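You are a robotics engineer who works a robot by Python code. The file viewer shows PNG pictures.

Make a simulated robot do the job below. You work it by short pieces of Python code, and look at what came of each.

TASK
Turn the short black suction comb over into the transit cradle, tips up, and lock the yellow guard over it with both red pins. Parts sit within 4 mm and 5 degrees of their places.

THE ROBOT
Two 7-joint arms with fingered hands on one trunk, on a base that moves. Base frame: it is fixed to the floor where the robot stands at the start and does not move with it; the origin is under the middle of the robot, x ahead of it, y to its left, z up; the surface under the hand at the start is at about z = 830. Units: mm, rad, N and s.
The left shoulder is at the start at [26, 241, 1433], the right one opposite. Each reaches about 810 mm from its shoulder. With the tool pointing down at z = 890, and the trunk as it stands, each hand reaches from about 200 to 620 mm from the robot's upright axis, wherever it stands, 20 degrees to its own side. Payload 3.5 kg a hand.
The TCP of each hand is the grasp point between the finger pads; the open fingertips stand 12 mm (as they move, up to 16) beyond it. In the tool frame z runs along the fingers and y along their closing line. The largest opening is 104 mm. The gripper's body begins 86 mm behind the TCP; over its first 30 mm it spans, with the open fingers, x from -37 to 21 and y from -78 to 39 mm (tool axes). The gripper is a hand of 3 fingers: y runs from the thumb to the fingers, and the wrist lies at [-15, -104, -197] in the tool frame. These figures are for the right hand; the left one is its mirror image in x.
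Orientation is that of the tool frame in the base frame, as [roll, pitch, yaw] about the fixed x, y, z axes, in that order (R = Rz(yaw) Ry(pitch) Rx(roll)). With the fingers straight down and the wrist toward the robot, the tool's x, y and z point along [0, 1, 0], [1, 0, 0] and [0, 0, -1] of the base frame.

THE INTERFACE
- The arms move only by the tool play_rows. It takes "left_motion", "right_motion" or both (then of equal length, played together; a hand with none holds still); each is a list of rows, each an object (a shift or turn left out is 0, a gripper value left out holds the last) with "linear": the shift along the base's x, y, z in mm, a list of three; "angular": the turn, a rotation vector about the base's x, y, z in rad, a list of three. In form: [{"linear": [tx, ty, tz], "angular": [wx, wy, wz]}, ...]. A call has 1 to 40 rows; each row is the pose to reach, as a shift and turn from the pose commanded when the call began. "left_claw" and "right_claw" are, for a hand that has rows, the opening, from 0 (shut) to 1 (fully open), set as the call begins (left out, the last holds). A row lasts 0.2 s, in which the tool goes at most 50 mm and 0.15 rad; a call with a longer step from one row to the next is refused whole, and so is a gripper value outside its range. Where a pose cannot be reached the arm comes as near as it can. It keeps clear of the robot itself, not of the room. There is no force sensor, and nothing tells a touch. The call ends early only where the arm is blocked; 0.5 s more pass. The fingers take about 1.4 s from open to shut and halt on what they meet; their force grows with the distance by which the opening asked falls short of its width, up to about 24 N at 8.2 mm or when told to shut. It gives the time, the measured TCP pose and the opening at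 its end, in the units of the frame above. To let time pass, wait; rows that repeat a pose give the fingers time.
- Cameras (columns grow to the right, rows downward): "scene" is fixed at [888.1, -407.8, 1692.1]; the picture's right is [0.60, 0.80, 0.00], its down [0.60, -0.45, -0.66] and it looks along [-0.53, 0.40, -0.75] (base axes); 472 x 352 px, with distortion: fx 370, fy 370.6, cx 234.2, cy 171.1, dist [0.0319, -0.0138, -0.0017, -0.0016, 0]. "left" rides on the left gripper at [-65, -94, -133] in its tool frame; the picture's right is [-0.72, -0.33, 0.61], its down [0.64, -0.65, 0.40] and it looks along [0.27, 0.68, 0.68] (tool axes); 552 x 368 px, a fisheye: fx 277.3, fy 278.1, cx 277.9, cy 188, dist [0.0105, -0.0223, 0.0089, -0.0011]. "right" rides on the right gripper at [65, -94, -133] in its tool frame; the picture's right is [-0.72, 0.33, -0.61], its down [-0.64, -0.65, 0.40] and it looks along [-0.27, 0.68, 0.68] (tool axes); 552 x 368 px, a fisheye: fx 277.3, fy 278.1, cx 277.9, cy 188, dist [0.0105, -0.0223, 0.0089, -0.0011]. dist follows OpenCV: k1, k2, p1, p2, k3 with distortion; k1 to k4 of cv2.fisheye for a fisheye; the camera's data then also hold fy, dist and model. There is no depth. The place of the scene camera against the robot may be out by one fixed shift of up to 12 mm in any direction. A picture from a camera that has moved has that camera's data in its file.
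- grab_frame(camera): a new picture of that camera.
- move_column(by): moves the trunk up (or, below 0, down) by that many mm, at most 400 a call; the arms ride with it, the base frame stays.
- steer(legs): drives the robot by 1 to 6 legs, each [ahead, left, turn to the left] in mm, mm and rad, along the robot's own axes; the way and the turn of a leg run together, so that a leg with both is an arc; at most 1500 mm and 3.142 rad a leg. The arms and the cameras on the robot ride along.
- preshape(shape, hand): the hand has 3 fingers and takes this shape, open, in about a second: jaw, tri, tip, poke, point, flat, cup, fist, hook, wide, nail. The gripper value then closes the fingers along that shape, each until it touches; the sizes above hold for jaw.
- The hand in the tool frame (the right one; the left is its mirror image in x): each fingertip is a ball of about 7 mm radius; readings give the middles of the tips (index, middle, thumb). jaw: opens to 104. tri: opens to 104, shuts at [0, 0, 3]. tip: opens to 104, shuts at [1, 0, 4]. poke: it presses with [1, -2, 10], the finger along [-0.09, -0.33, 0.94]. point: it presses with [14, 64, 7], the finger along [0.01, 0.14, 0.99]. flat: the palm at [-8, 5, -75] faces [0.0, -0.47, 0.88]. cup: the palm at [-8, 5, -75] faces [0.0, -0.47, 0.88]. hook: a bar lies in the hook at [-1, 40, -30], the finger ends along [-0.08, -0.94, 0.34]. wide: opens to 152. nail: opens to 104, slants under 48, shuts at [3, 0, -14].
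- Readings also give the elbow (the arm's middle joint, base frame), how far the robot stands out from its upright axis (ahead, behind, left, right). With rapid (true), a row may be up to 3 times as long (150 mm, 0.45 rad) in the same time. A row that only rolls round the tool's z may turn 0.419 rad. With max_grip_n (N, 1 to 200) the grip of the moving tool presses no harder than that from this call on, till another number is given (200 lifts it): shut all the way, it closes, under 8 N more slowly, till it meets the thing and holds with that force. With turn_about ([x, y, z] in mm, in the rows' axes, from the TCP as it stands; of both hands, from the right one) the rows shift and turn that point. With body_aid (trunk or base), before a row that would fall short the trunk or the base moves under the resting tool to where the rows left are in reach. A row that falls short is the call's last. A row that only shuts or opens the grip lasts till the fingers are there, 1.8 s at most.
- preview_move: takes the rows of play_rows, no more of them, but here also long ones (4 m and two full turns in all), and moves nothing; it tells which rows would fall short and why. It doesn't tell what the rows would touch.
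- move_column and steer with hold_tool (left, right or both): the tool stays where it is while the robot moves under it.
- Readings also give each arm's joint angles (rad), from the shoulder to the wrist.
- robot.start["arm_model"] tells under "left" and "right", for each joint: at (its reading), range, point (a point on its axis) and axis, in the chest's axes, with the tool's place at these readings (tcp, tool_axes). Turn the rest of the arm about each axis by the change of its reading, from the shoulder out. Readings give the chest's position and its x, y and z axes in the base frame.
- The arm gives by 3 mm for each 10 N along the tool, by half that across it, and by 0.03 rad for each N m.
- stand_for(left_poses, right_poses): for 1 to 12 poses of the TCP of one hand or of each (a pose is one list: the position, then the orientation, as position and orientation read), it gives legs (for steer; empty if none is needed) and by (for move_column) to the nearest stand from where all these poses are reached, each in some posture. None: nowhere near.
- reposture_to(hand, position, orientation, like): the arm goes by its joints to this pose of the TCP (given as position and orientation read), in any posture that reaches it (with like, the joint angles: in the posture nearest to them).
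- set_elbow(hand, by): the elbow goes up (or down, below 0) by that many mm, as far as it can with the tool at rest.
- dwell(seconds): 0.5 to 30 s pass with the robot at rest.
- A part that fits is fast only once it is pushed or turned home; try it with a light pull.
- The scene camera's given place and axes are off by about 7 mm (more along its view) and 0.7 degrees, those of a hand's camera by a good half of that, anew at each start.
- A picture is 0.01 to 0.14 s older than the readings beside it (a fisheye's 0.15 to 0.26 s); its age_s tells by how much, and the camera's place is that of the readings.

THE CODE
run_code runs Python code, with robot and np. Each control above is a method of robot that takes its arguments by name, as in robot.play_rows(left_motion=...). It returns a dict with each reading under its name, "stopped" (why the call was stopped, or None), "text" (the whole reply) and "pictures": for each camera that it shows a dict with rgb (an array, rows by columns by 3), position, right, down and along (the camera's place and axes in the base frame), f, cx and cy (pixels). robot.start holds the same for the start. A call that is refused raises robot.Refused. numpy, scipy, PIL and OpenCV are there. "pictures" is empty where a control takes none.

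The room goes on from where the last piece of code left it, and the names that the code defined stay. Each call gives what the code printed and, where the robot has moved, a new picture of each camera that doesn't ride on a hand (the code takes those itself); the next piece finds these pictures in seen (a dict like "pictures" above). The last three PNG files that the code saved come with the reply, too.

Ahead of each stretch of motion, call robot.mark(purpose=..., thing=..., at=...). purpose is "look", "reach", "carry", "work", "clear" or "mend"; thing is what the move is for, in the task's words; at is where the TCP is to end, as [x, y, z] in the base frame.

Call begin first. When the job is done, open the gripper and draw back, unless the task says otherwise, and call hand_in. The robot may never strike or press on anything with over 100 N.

Request:
begin()

```text
The code runs in /workdir/runs/start0.
clock: 0.0
left_position: [371.2, 171.2, 1169.1]
left_orientation: [-3.141, 0.0, 1.57]
left_grip_width: 103.9
left_shape: jaw
left_fingertips: [[-5.8, 58.6, 2.8], [10.7, 58.6, 4.0], [0.5, -60.1, 2.3]]
left_joint angles: [0.251, 0.201, -0.337, 2.431, 0.044, -1.977, 0.407]
left_elbow: [122.7, 293.0, 1148.5]
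right_position: [409.6, -165.2, 1099.2]
right_orientation: [3.142, -0.001, 1.57]
right_grip_width: 103.9
right_shape: jaw
right_fingertips: [[5.5, 57.8, 2.7], [-10.8, 58.7, 3.6], [-0.3, -58.3, 1.8]]
right_joint angles: [0.391, 0.557, -0.688, 2.187, 0.225, -1.611, 0.841]
right_elbow: [144.0, -384.7, 1192.6]
trunk travel left (down, up): [-528.0, 226.0]
robot x, y, heading: [-0.3, 0.6, -0.003]
stands out: [487.0, 240.0, 353.0, 458.0]
chest position: [6.3, -0.1, 1433.7]
chest axes: [[0.9999, 0.0, -0.0161], [0.0, 1.0, 0.0], [0.0161, 0.0, 0.9999]]
at 0 s; pictures: scene
```

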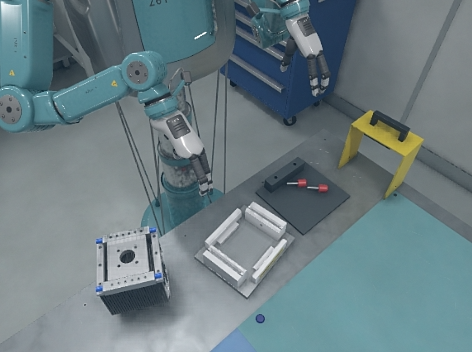

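```python
from PIL import Image
import cv2, json
print(robot.start.keys())
print(robot.start['text'])
print(json.dumps(robot.start['arm_model']))
P={}
for c in ['scene','left','right']:
    r=robot.grab_frame(camera=c)
    p=r['pictures'][c]
    P[c]=p
    print(c,{k:v for k,v in p.items() if k!='rgb'})
    im=Image.fromarray(p['rgb']); im=im.resize((im.width*3,im.height*3),Image.LANCZOS); im.save(f'{c}0.png')
```

```text
dict_keys(['stopped', 'text', 'clock', 'left_position', 'left_orientation', 'left_grip_width', 'left_shape', 'left_fingertips', 'left_joint angles', 'left_elbow', 'right_position', 'right_orientation', 'right_grip_width', 'right_shape', 'right_fingertips', 'right_joint angles', 'right_elbow', 'trunk travel left (down, up)', 'robot x, y, heading', 'stands out', 'chest position', 'chest axes', 'pictures', 'arm_model'])
clock: 0.0
left_position: [371.2, 171.2, 1169.1]
left_orientation: [-3.141, 0.0, 1.57]
left_grip_width: 103.9
left_shape: jaw
left_fingertips: [[-5.8, 58.6, 2.8], [10.7, 58.6, 4.0], [0.5, -60.1, 2.3]]
left_joint angles: [0.251, 0.201, -0.337, 2.431, 0.044, -1.977, 0.407]
left_elbow: [122.7, 293.0, 1148.5]
right_position: [409.6, -165.2, 1099.2]
right_orientation: [3.142, -0.001, 1.57]
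right_grip_width: 103.9
right_shape: jaw
right_fingertips: [[5.5, 57.8, 2.7], [-10.8, 58.7, 3.6], [-0.3, -58.3, 1.8]]
right_joint angles: [0.391, 0.557, -0.688, 2.187, 0.225, -1.611, 0.841]
right_elbow: [144.0, -384.7, 1192.6]
trunk travel left (down, up): [-528.0, 226.0]
robot x, y, heading: [-0.3, 0.6, -0.003]
stands out: [487.0, 240.0, 353.0, 458.0]
chest position: [6.3, -0.1, 1433.7]
chest axes: [[0.9999, 0.0, -0.0161], [0.0, 1.0, 0.0], [0.0161, 0.0, 0.9999]]
{"left": {"at": [0.25168, 0.20106, -0.3372, 2.43055, 0.04433, -1.97816, 0.40631], "range": [[-1.15192, 2.96706], [-0.40143, 2.56563], [-2.56563, 2.56563], [0.03491, 2.51327], [-2.86234, 2.86234], [-2.00713, 2.00713], [-3.00197, 3.00197]], "point": [[20.0, 173.5, 0.0], [20.0, 240.5, 0.0], [42.1, 258.6, -85.9], [120.3, 291.4, -281.3], [182.8, 255.8, -221.4], [262.7, 187.1, -64.1], [296.5, 187.1, -107.5]], "axis": [[0.0, -1.0, 0.0], [0.9685, 0.0, 0.2491], [-0.2441, -0.1997, 0.949], [-0.2735, -0.9247, -0.2649], [-0.4223, 0.3629, -0.8307], [-0.3116, -0.9186, -0.2429], [-0.6142, -0.0004, 0.7891]], "slides": [false, false, false, false, false, false, false], "tcp": [370.3, 172.1, -259.7], "tool_axes": [[-0.0003, 1.0, 0.0002], [0.9999, 0.0003, 0.0156], [0.0156, 0.0002, -0.9999]]}, "right": {"at": [0.39078, 0.55606, -0.68749, 2.18707, 0.22532, -1.61181, 0.84055], "range": [[-1.15192, 2.96706], [-0.40143, 2.56563], [-2.56563, 2.56563], [0.03491, 2.51327], [-2.86234, 2.86234], [-2.00713, 2.00713], [-3.00197, 3.00197]], "point": [[20.0, -173.5, 0.0], [20.0, -240.5, 0.0], [49.3, -288.3, -71.1], [141.8, -384.2, -237.3], [207.9, -321.3, -216.7], [302.6, -180.2, -133.1], [336.4, -180.3, -176.5]], "axis": [[0.0, -1.0, 0.0], [-0.9246, 0.0, -0.3809], [0.3235, -0.5278, -0.7854], [0.4315, -0.6564, 0.6188], [0.5003, 0.7449, 0.4414],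 [0.5883, -0.6664, 0.458], [0.6143, -0.0001, -0.7891]], "slides": [false, false, false, false, false, false, false], "tcp": [410.1, -165.2, -328.7], "tool_axes": [[-0.0006, 1.0, -0.0005], [0.9999, 0.0006, 0.0157], [0.0157, -0.0005, -0.9999]]}}
scene {'position': array([ 888.1, -407.8, 1692.1]), 'right': array([0.5996, 0.8003, 0.    ]), 'down': array([ 0.6002, -0.4497, -0.6614]), 'along': array([-0.5293,  0.3966, -0.75  ]), 'f': 370.0, 'cx': 234.2, 'cy': 171.1, 'fy': 370.6, 'dist': array([ 0.0319, -0.0138, -0.0017, -0.0016,  0.    ]), 'model': 'radial', 'age_s': 0.067}
left {'position': array([ 277.1,  105. , 1300.5]), 'right': array([-0.3259, -0.7204, -0.6122]), 'down': array([-0.6536,  0.6396, -0.4047]), 'along': array([ 0.6831,  0.2682, -0.6792]), 'f': 277.3, 'cx': 277.9, 'cy': 188.0, 'fy': 278.1, 'dist': array([ 0.0105, -0.0223,  0.0089, -0.0011]), 'model': 'fisheye', 'age_s': 0.217}
right {'position': array([ 317.7, -100.8, 1230.6]), 'right': array([ 0.3262, -0.7192,  0.6134]), 'down': array([-0.6523, -0.6408, -0.4046]), 'along': array([ 0.6842, -0.2681, -0.6783]), 'f': 277.3, 'cx': 277.9, 'cy': 188.0, 'fy': 278.1, 'dist': array([ 0.0105, -0.0223,  0.0089, -0.0011]), 'model': 'fisheye', 'age_s': 0.207}
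at 0 s; pictures: scene0.png, left0.png, right0.png
```

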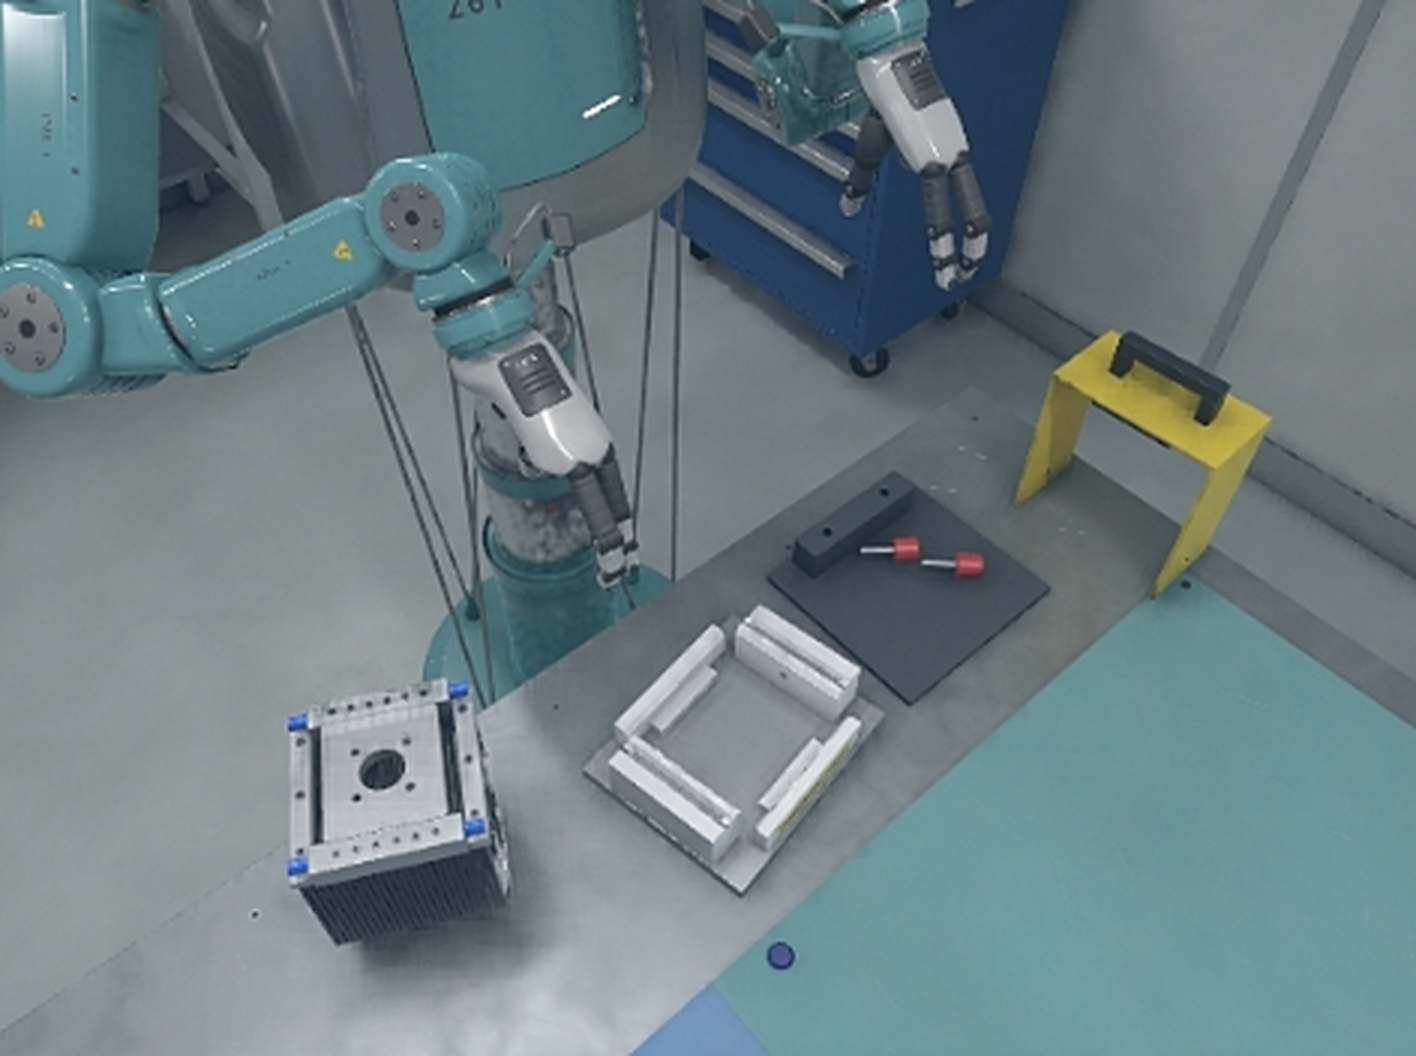

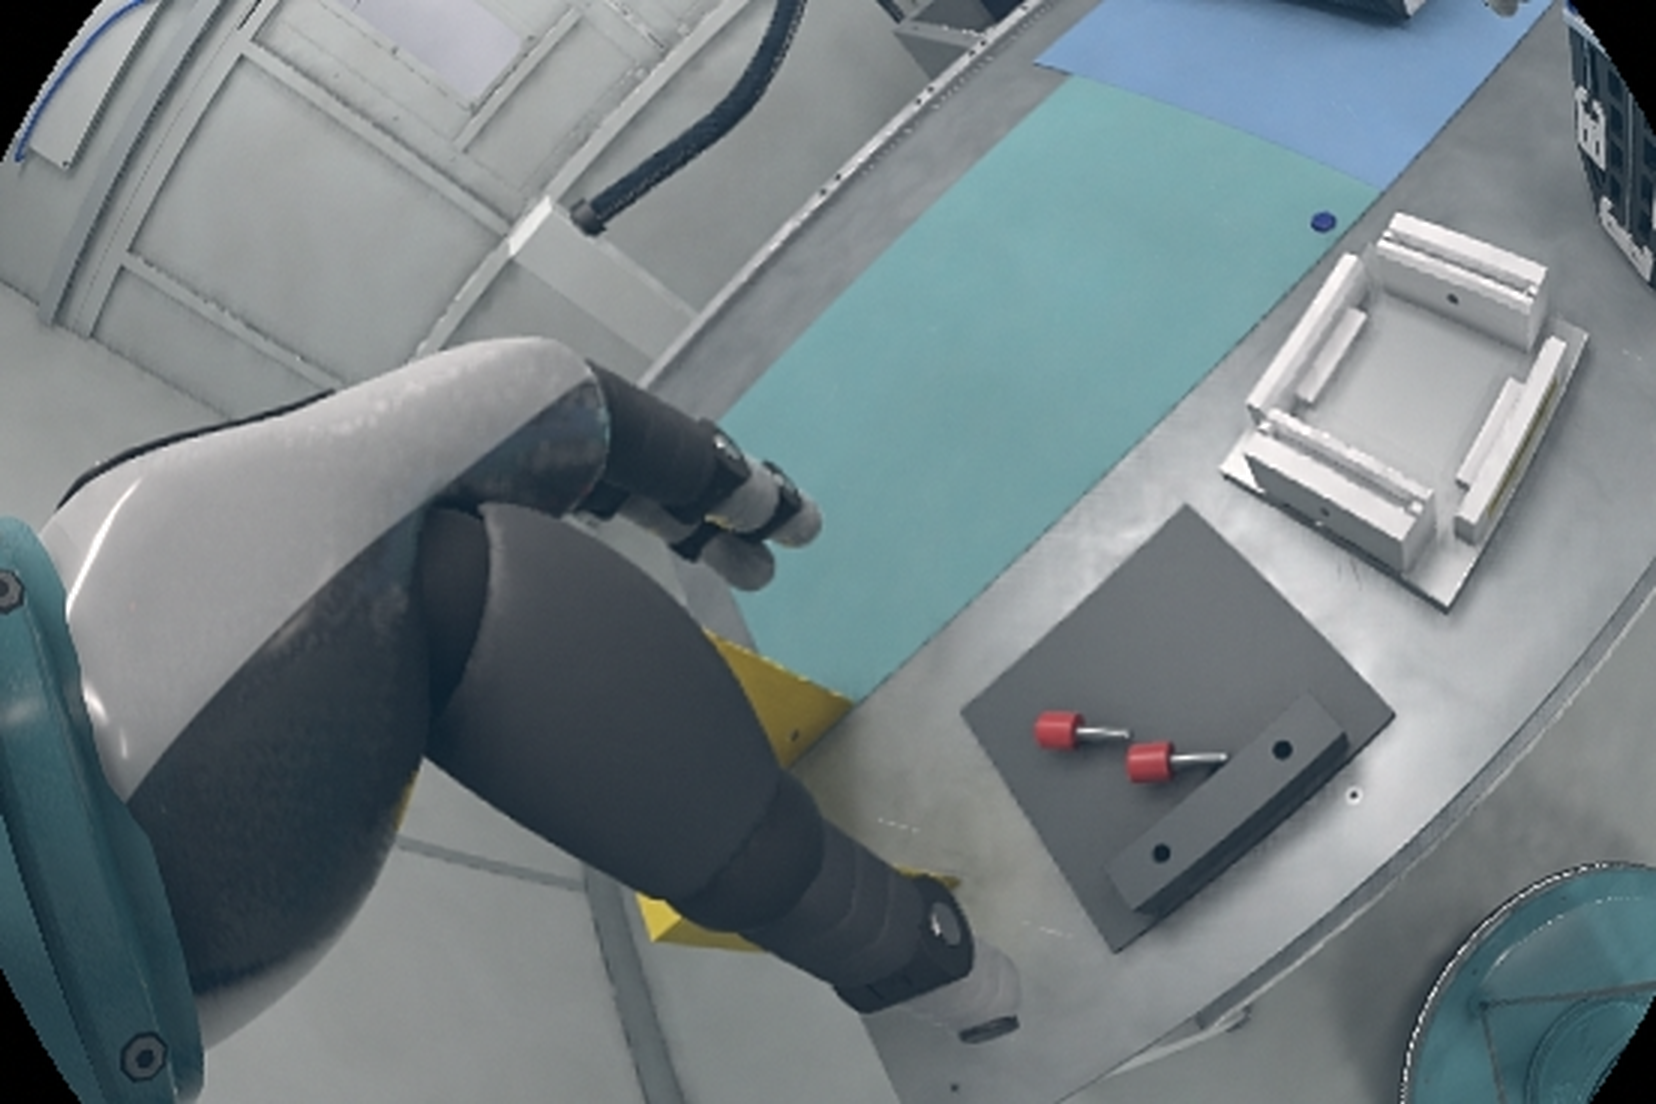

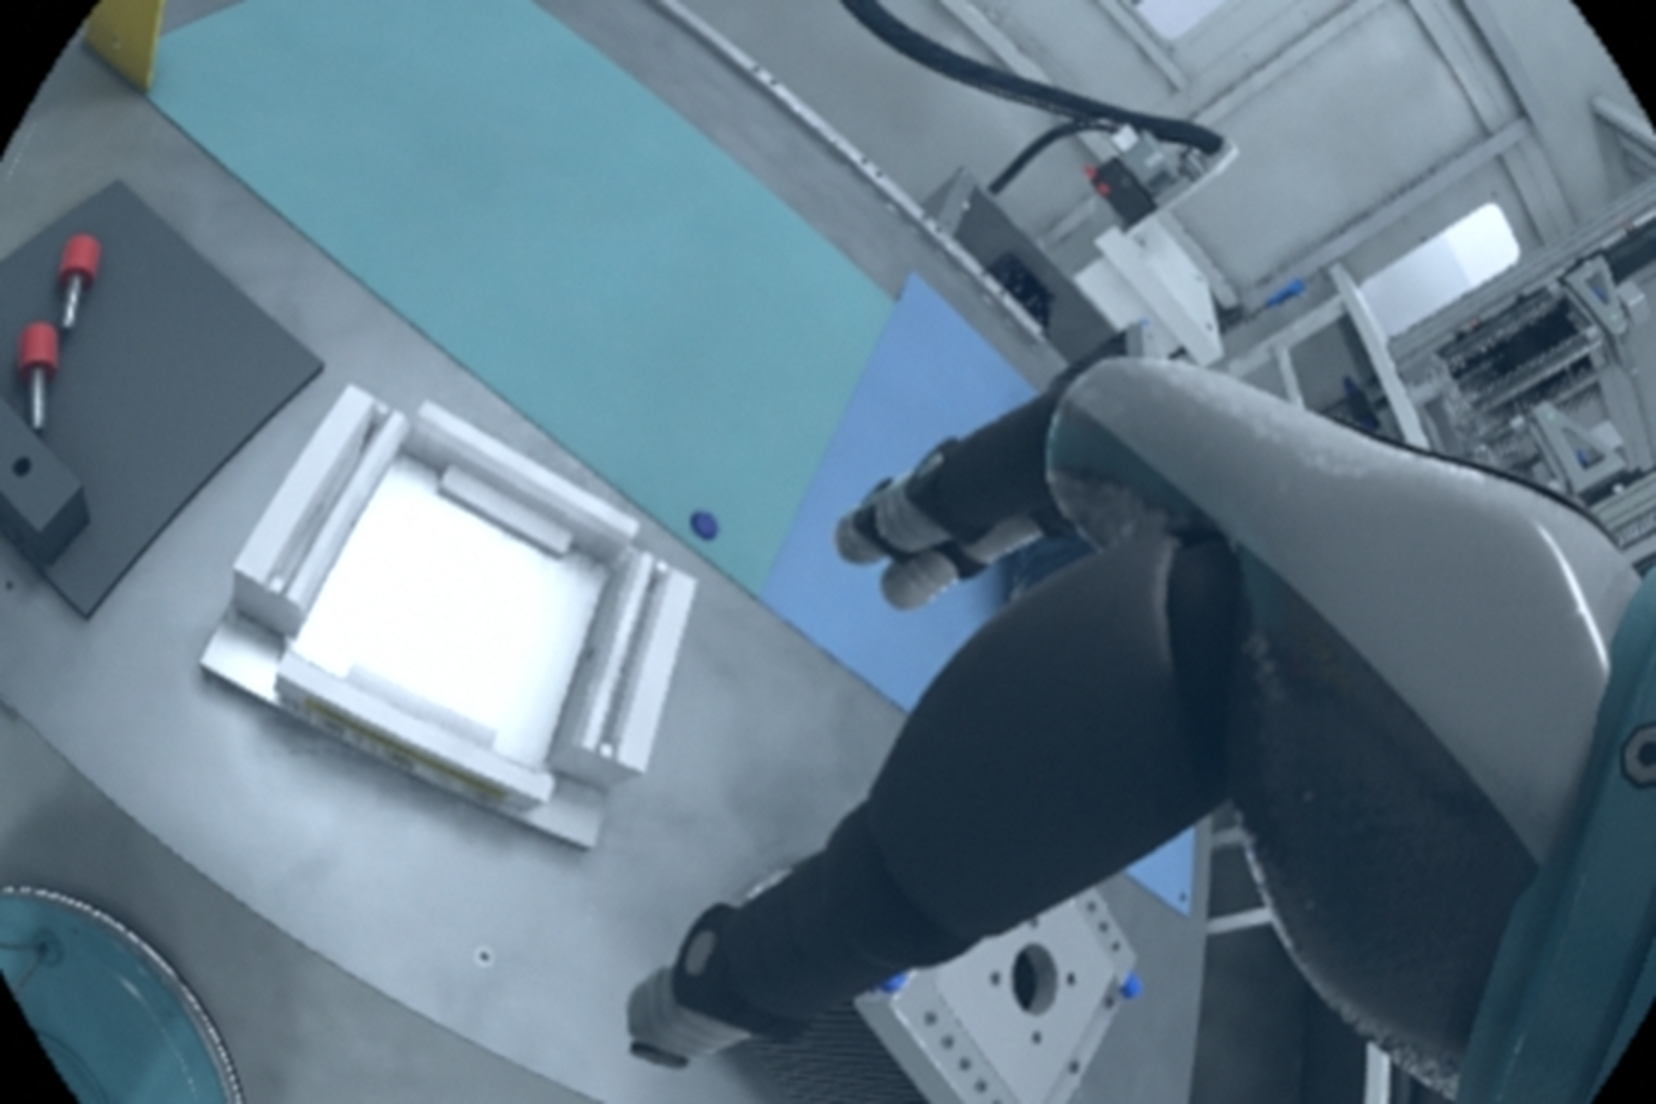

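```python
from scipy.spatial.transform import Rotation as Rot
from PIL import ImageDraw
np.set_printoptions(precision=2,suppress=True,linewidth=160)
def camR(p): return np.array([p['right'],p['down'],p['along']]).T
def ray(p,u,v):
    K=np.array([[p['f'],0,p['cx']],[0,p['fy'],p['cy']],[0,0,1.]])
    pt=np.array([[[u,v]]],float)
    if p['model']=='fisheye':
        xd=np.array([(u-p['cx'])/p['f'],(v-p['cy'])/p['fy']]); td=np.linalg.norm(xd); k=p['dist']; t=td
        for _ in range(20):
            t=td/(1+k[0]*t**2+k[1]*t**4+k[2]*t**6+k[3]*t**8)
        d=np.r_[np.sin(t)*xd/max(td,1e-9),np.cos(t)]
    else:
        n=cv2.undistortPoints(pt,K,np.array(p['dist']))[0,0]; d=np.r_[n,1]
    d=camR(p)@d
    return d/np.linalg.norm(d)
def proj(p,X):
    X=np.atleast_2d(np.array(X,float)); c=(X-p['position'])@camR(p)
    if p['model']=='fisheye':
        r=np.linalg.norm(c[:,:2],axis=1); t=np.arctan2(r,c[:,2]); k=p['dist']
        td=t*(1+k[0]*t**2+k[1]*t**4+k[2]*t**6+k[3]*t**8)
        n=c[:,:2]/np.maximum(r,1e-9)[:,None]*td[:,None]
    else:
        x=c[:,0]/c[:,2];y=c[:,1]/c[:,2];k1,k2,p1,p2,k3=p['dist'];r2=x*x+y*y;g=1+k1*r2+k2*r2**2+k3*r2**3
        n=np.c_[x*g+2*p1*x*y+p2*(r2+2*x*x),y*g+p1*(r2+2*y*y)+2*p2*x*y]
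    return n*[p['f'],p['fy']]+[p['cx'],p['cy']]
def onz(p,u,v,z):
    d=ray(p,u,v); return p['position']+d*(z-p['position'][2])/d[2]
def tri(obs):
    A=np.zeros((3,3));b=np.zeros(3)
    for p,u,v in obs:
        d=ray(p,u,v);M=np.eye(3)-np.outer(d,d);A+=M;b+=M@p['position']
    X=np.linalg.solve(A,b)
    return X,[float(np.linalg.norm(proj(p,X)[0]-[u,v])) for p,u,v in obs]
def crop(p,box,s,name,grid=10,gamma=1.0,pts=None,lines=None):
    x0,y0,x1,y1=box
    a=p['rgb'].astype(np.float32)
    if gamma!=1: a=255*(a/255)**gamma
    M=np.array([[s,0,-(x0)*s],[0,s,-(y0)*s]],float)
    b=cv2.warpAffine(a,M,(int((x1-x0)*s),int((y1-y0)*s)),flags=cv2.INTER_CUBIC)
    im=Image.fromarray(np.clip(b,0,255).astype(np.uint8)); d=ImageDraw.Draw(im)
    if grid:
        for x in range(int(np.ceil(x0/grid))*grid,x1,grid):
            d.line([((x-x0)*s,0),((x-x0)*s,8)],fill=(255,255,0)); d.text(((x-x0)*s+2,8),str(x),fill=(255,255,0))
        for y in range(int(np.ceil(y0/grid))*grid,y1,grid):
            d.line([(0,(y-y0)*s),(8,(y-y0)*s)],fill=(255,255,0)); d.text((10,(y-y0)*s-5),str(y),fill=(255,255,0))
    if pts is not None:
        for q in proj(p,pts):
            x,y=(q[0]-x0)*s,(q[1]-y0)*s; d.ellipse([x-3,y-3,x+3,y+3],outline=(255,0,255))
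    if lines is not None:
        for A,B in lines:
            q=proj(p,np.linspace(A,B,10)); d.line([((x-x0)*s,(y-y0)*s) for x,y in q],fill=(255,0,255))
    im.save(name)
crop(P['scene'],(80,215,190,325),10,'a.png',gamma=0.7)
crop(P['scene'],(185,190,305,305),10,'b.png')
crop(P['scene'],(245,100,435,245),7,'c.png')
```

```text
at 0 s; pictures: a.png, b.png, c.png
```

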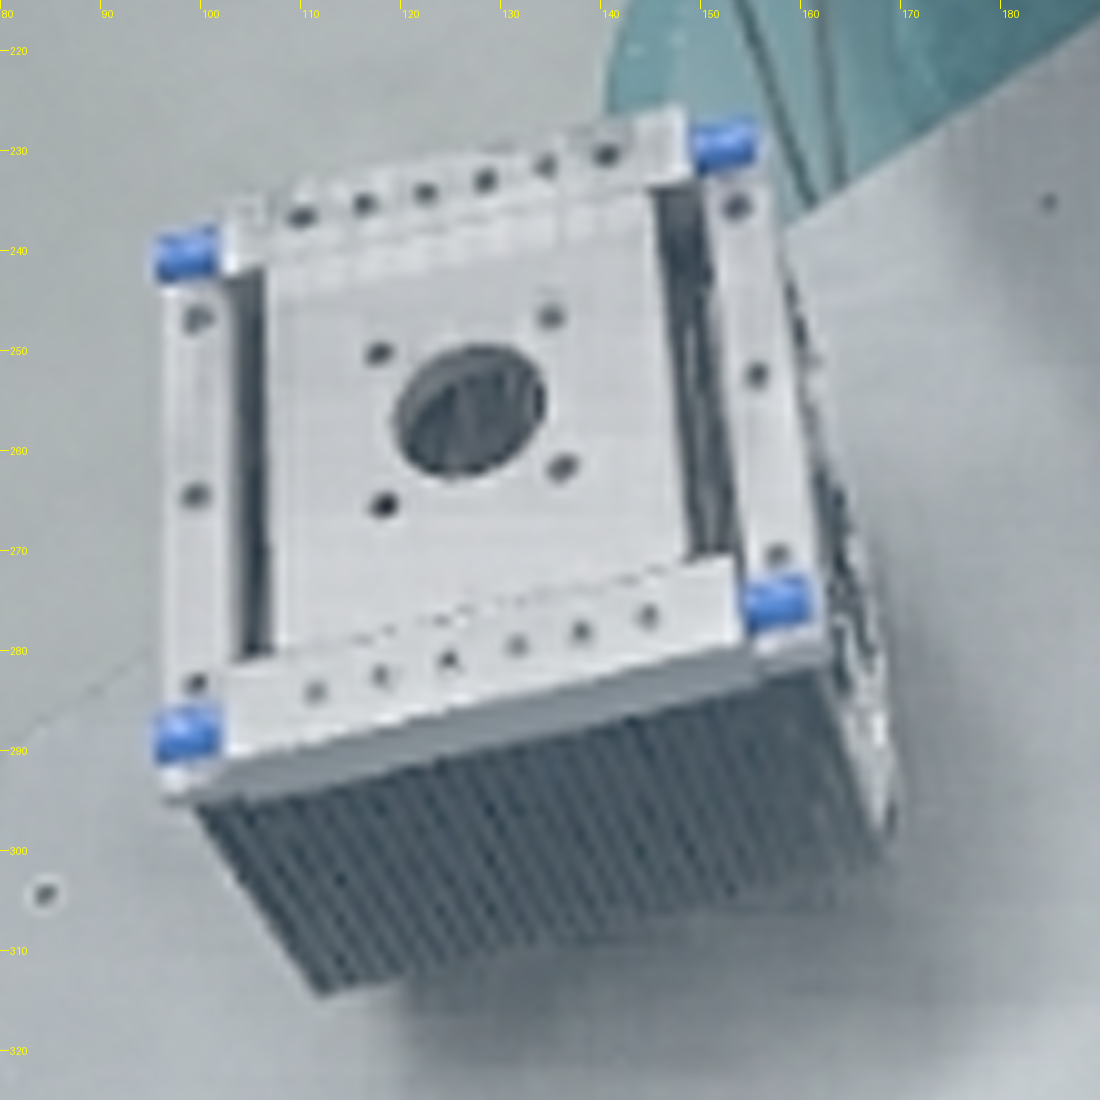

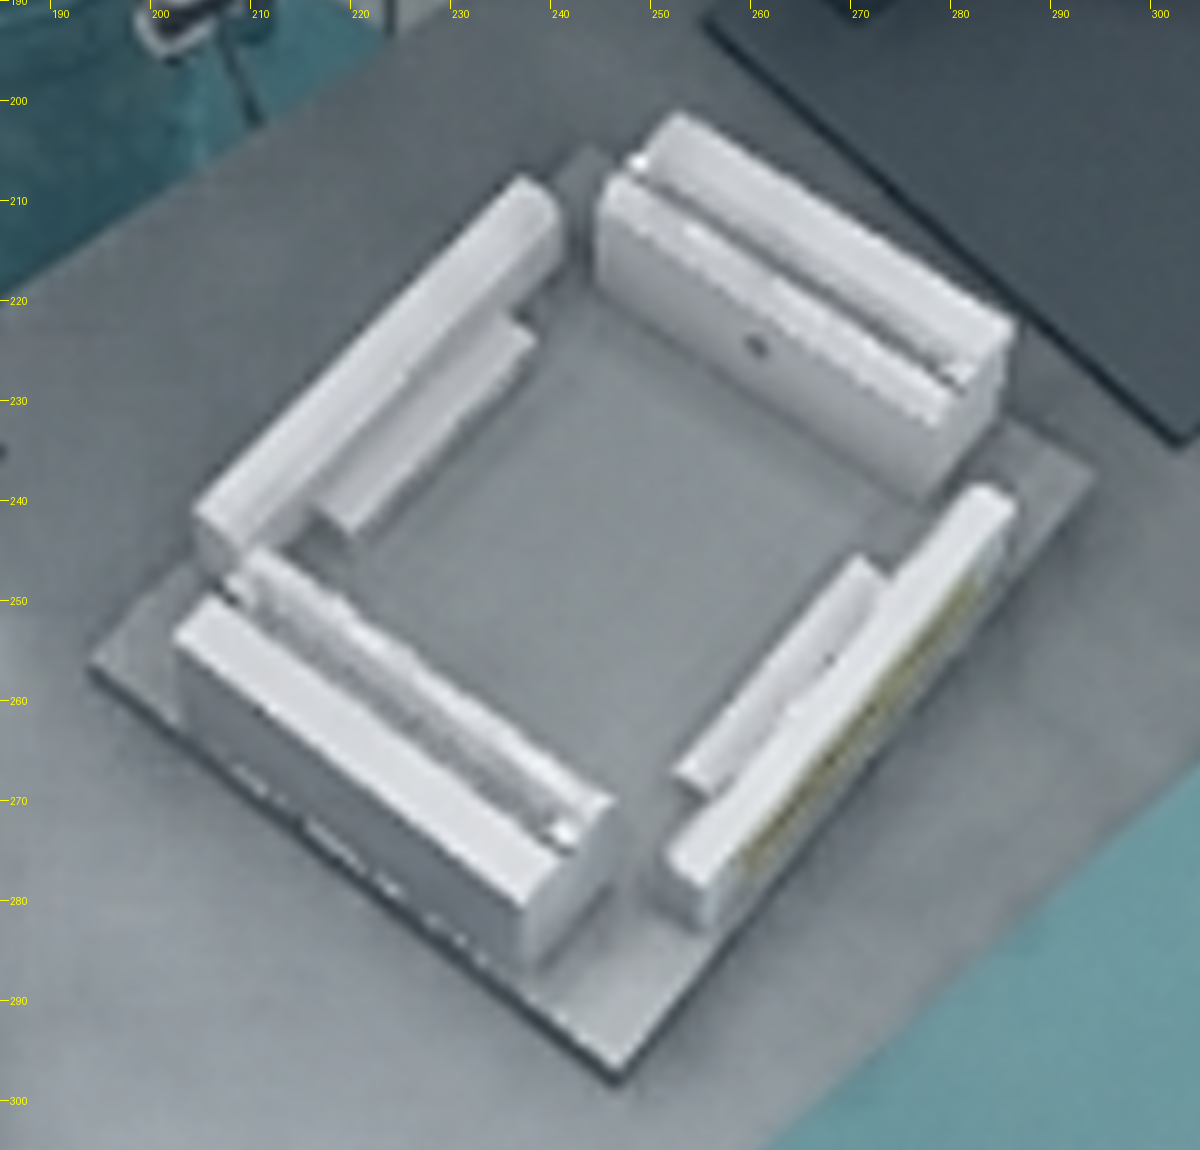

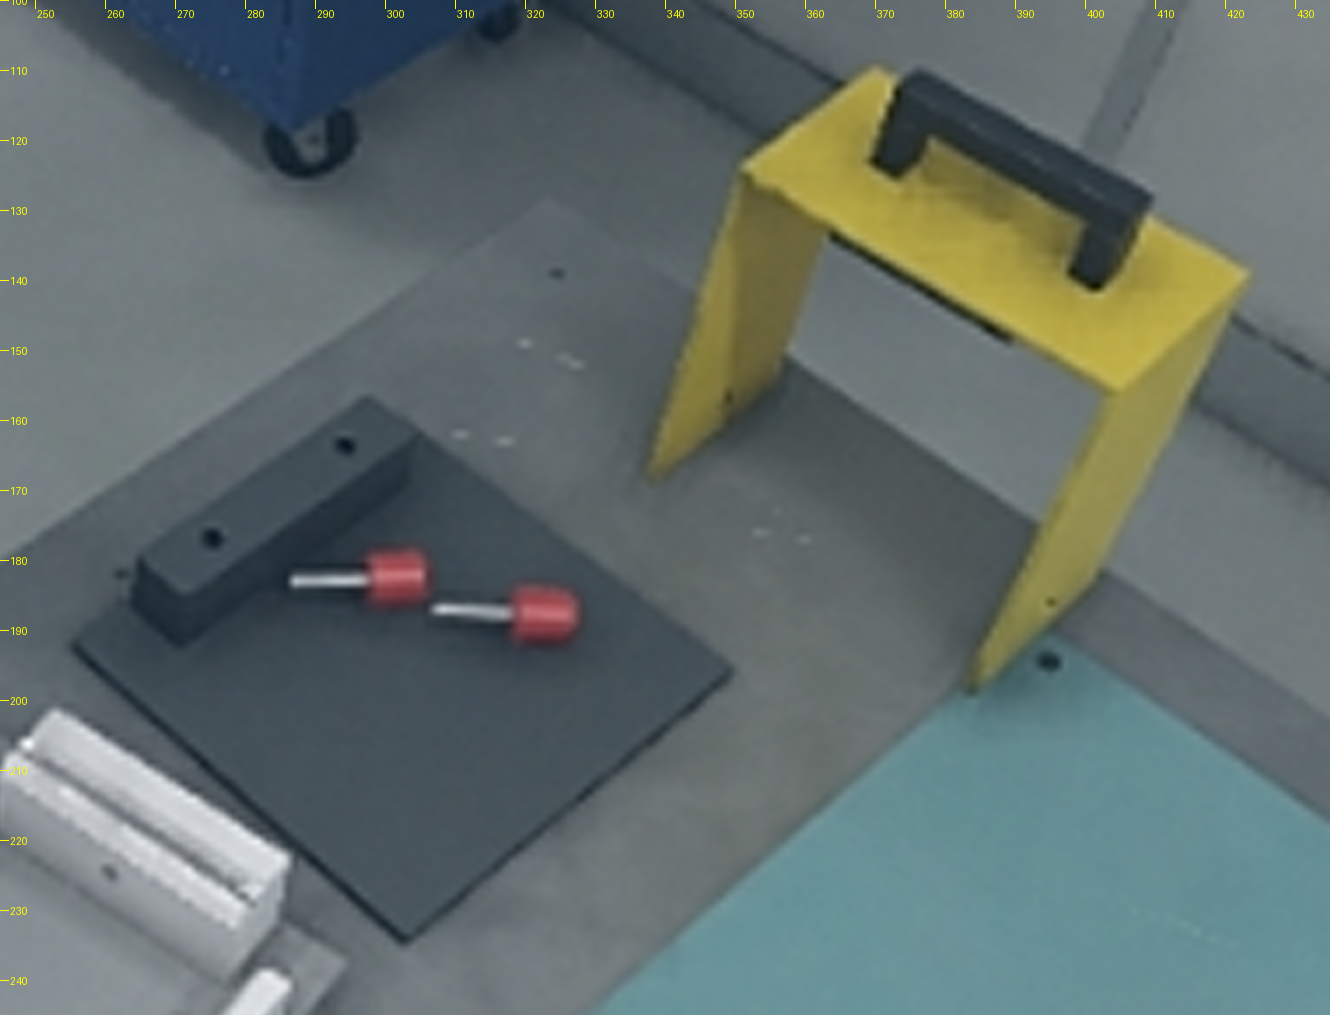

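```python
crop(P['left'],(395,55,545,215),8,'a.png')
crop(P['right'],(55,115,245,295),7,'b.png',gamma=1.5)
crop(P['left'],(490,-5,552,105),10,'c.png',gamma=0.7)
```

```text
at 0 s; pictures: a.png, b.png, c.png
```

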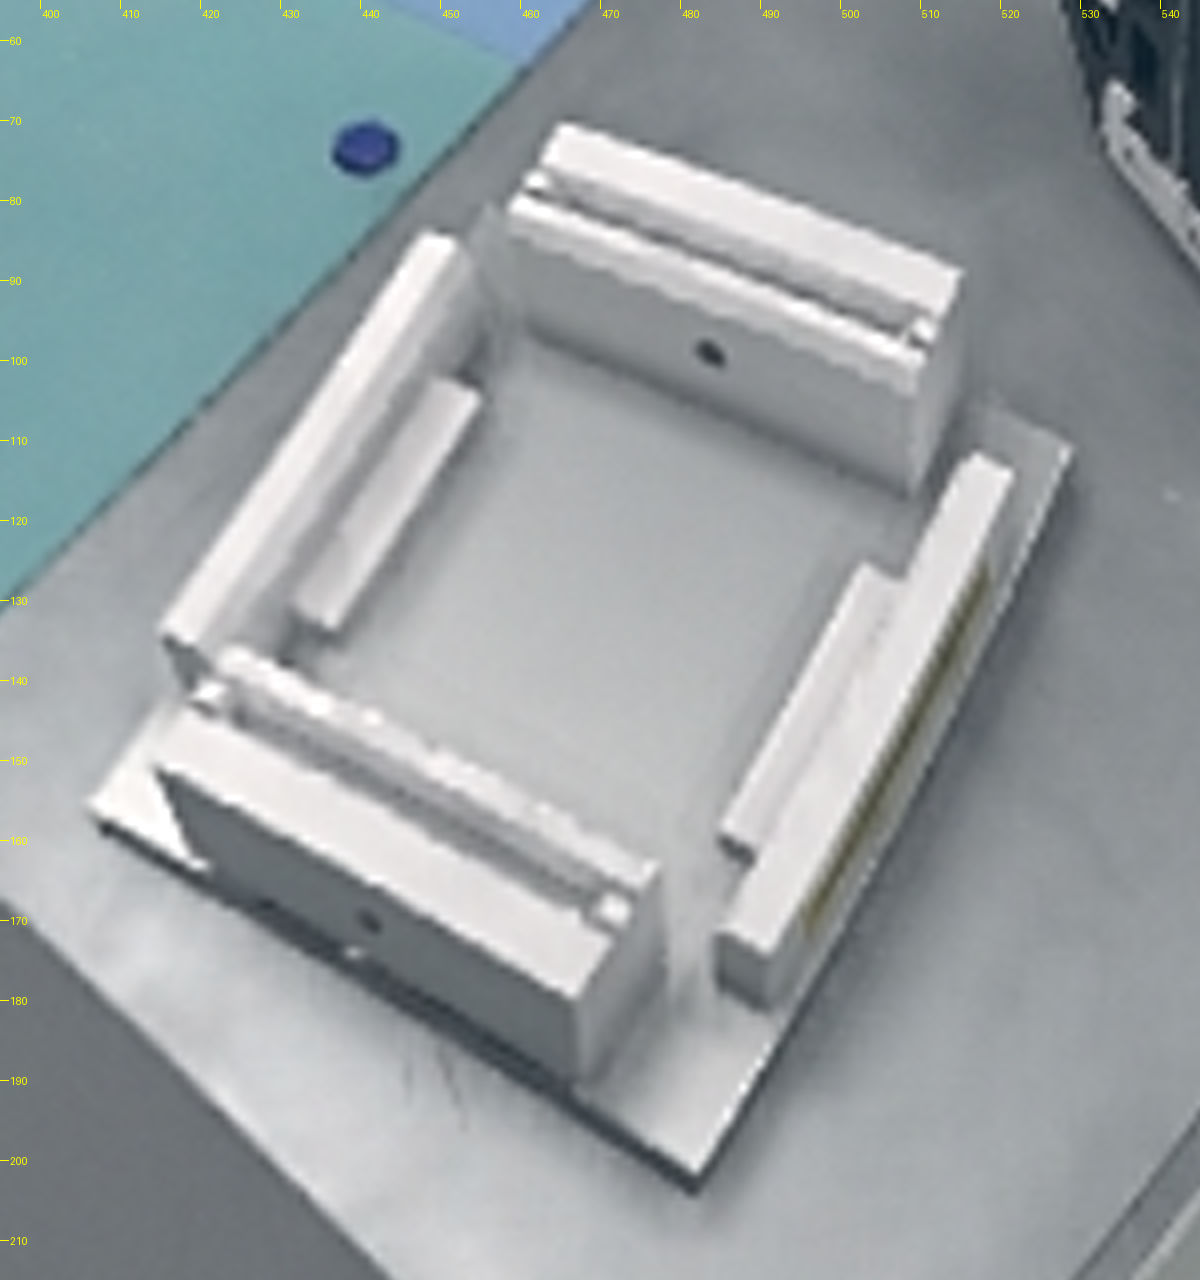

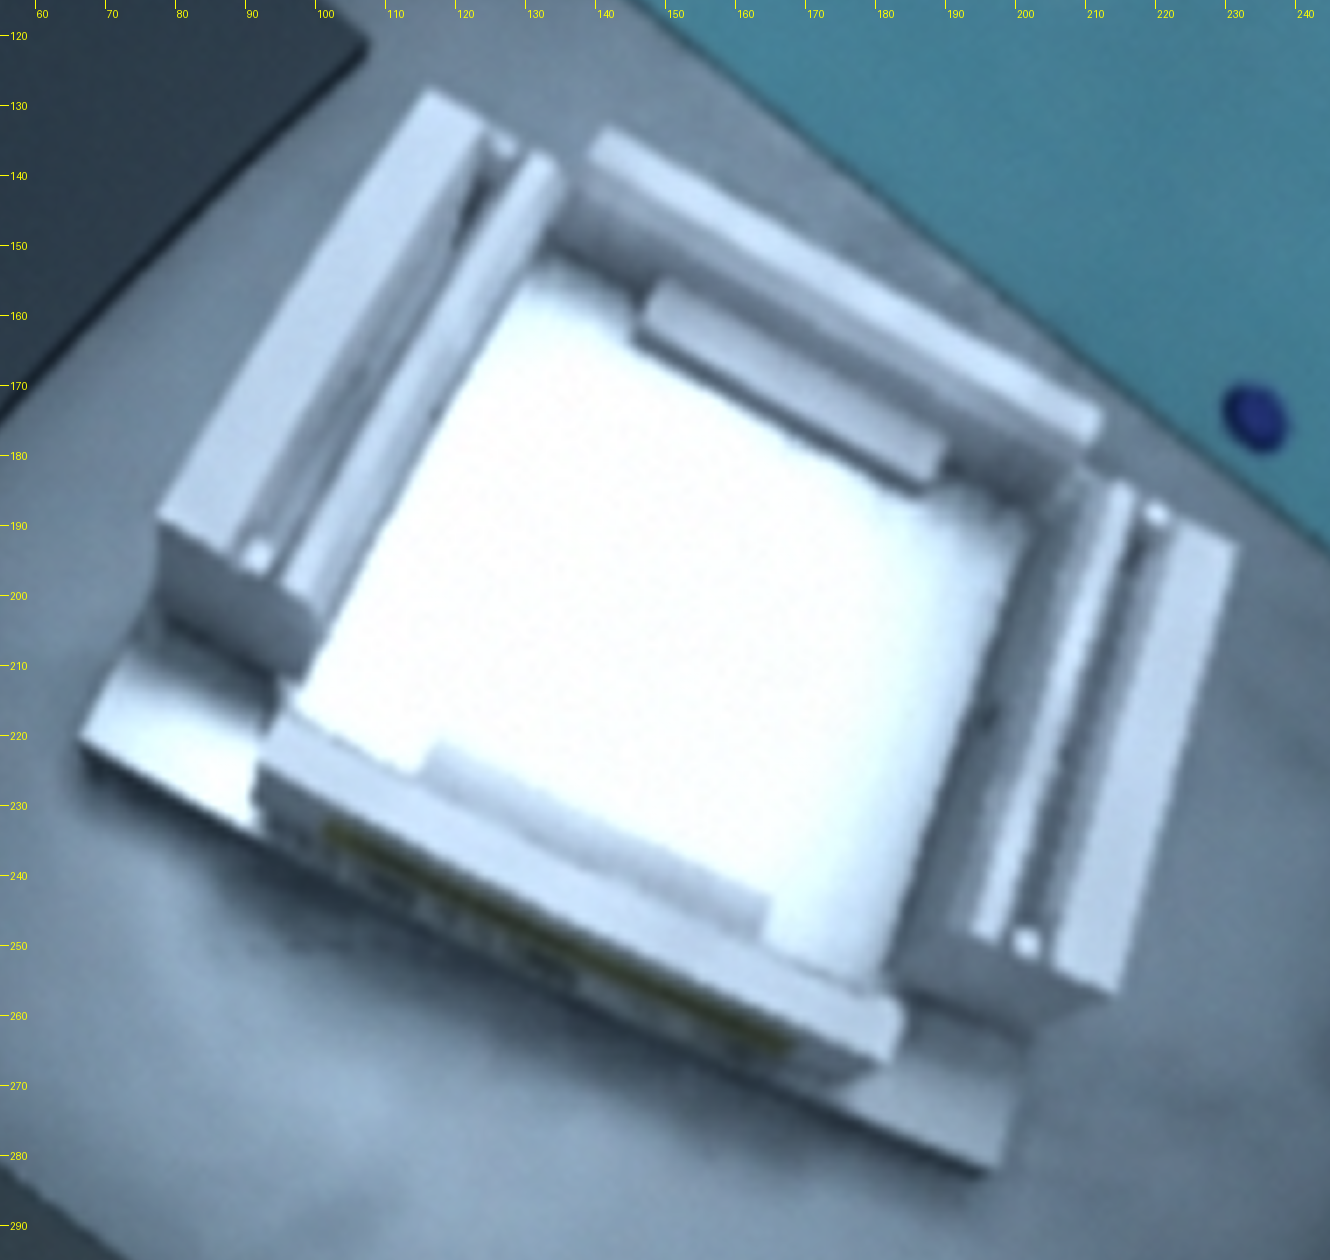

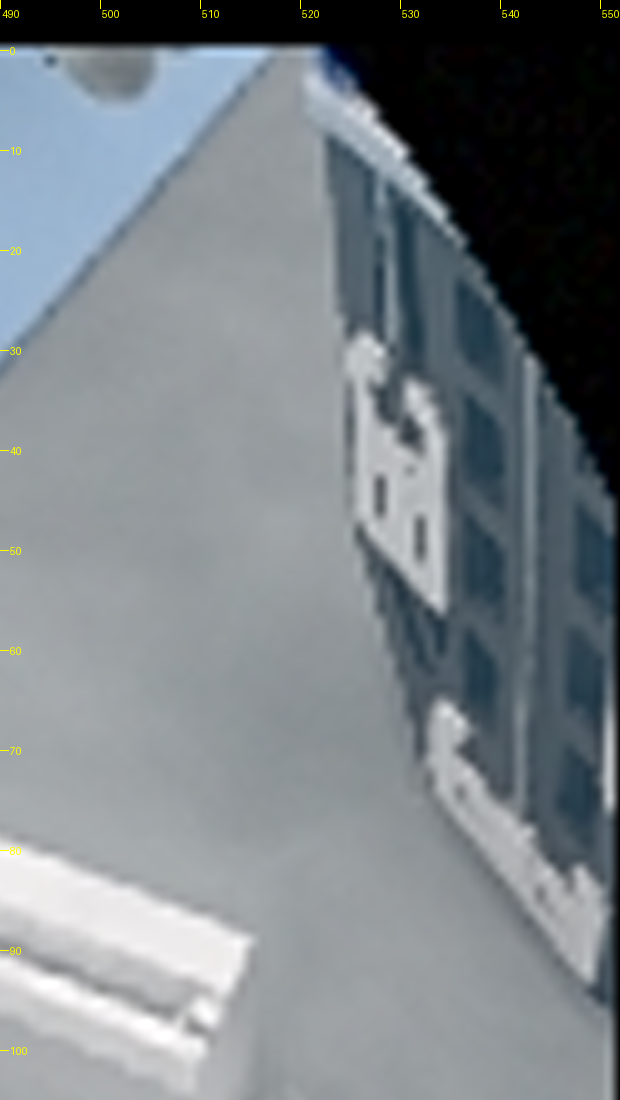

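```python
crop(P['left'],(310,160,475,325),7,'d.png')
crop(P['right'],(-5,45,120,215),7,'e.png')
crop(P['right'],(230,270,410,368),7,'f.png',gamma=0.7)
```

```text
at 0 s; pictures: d.png, e.png, f.png
```

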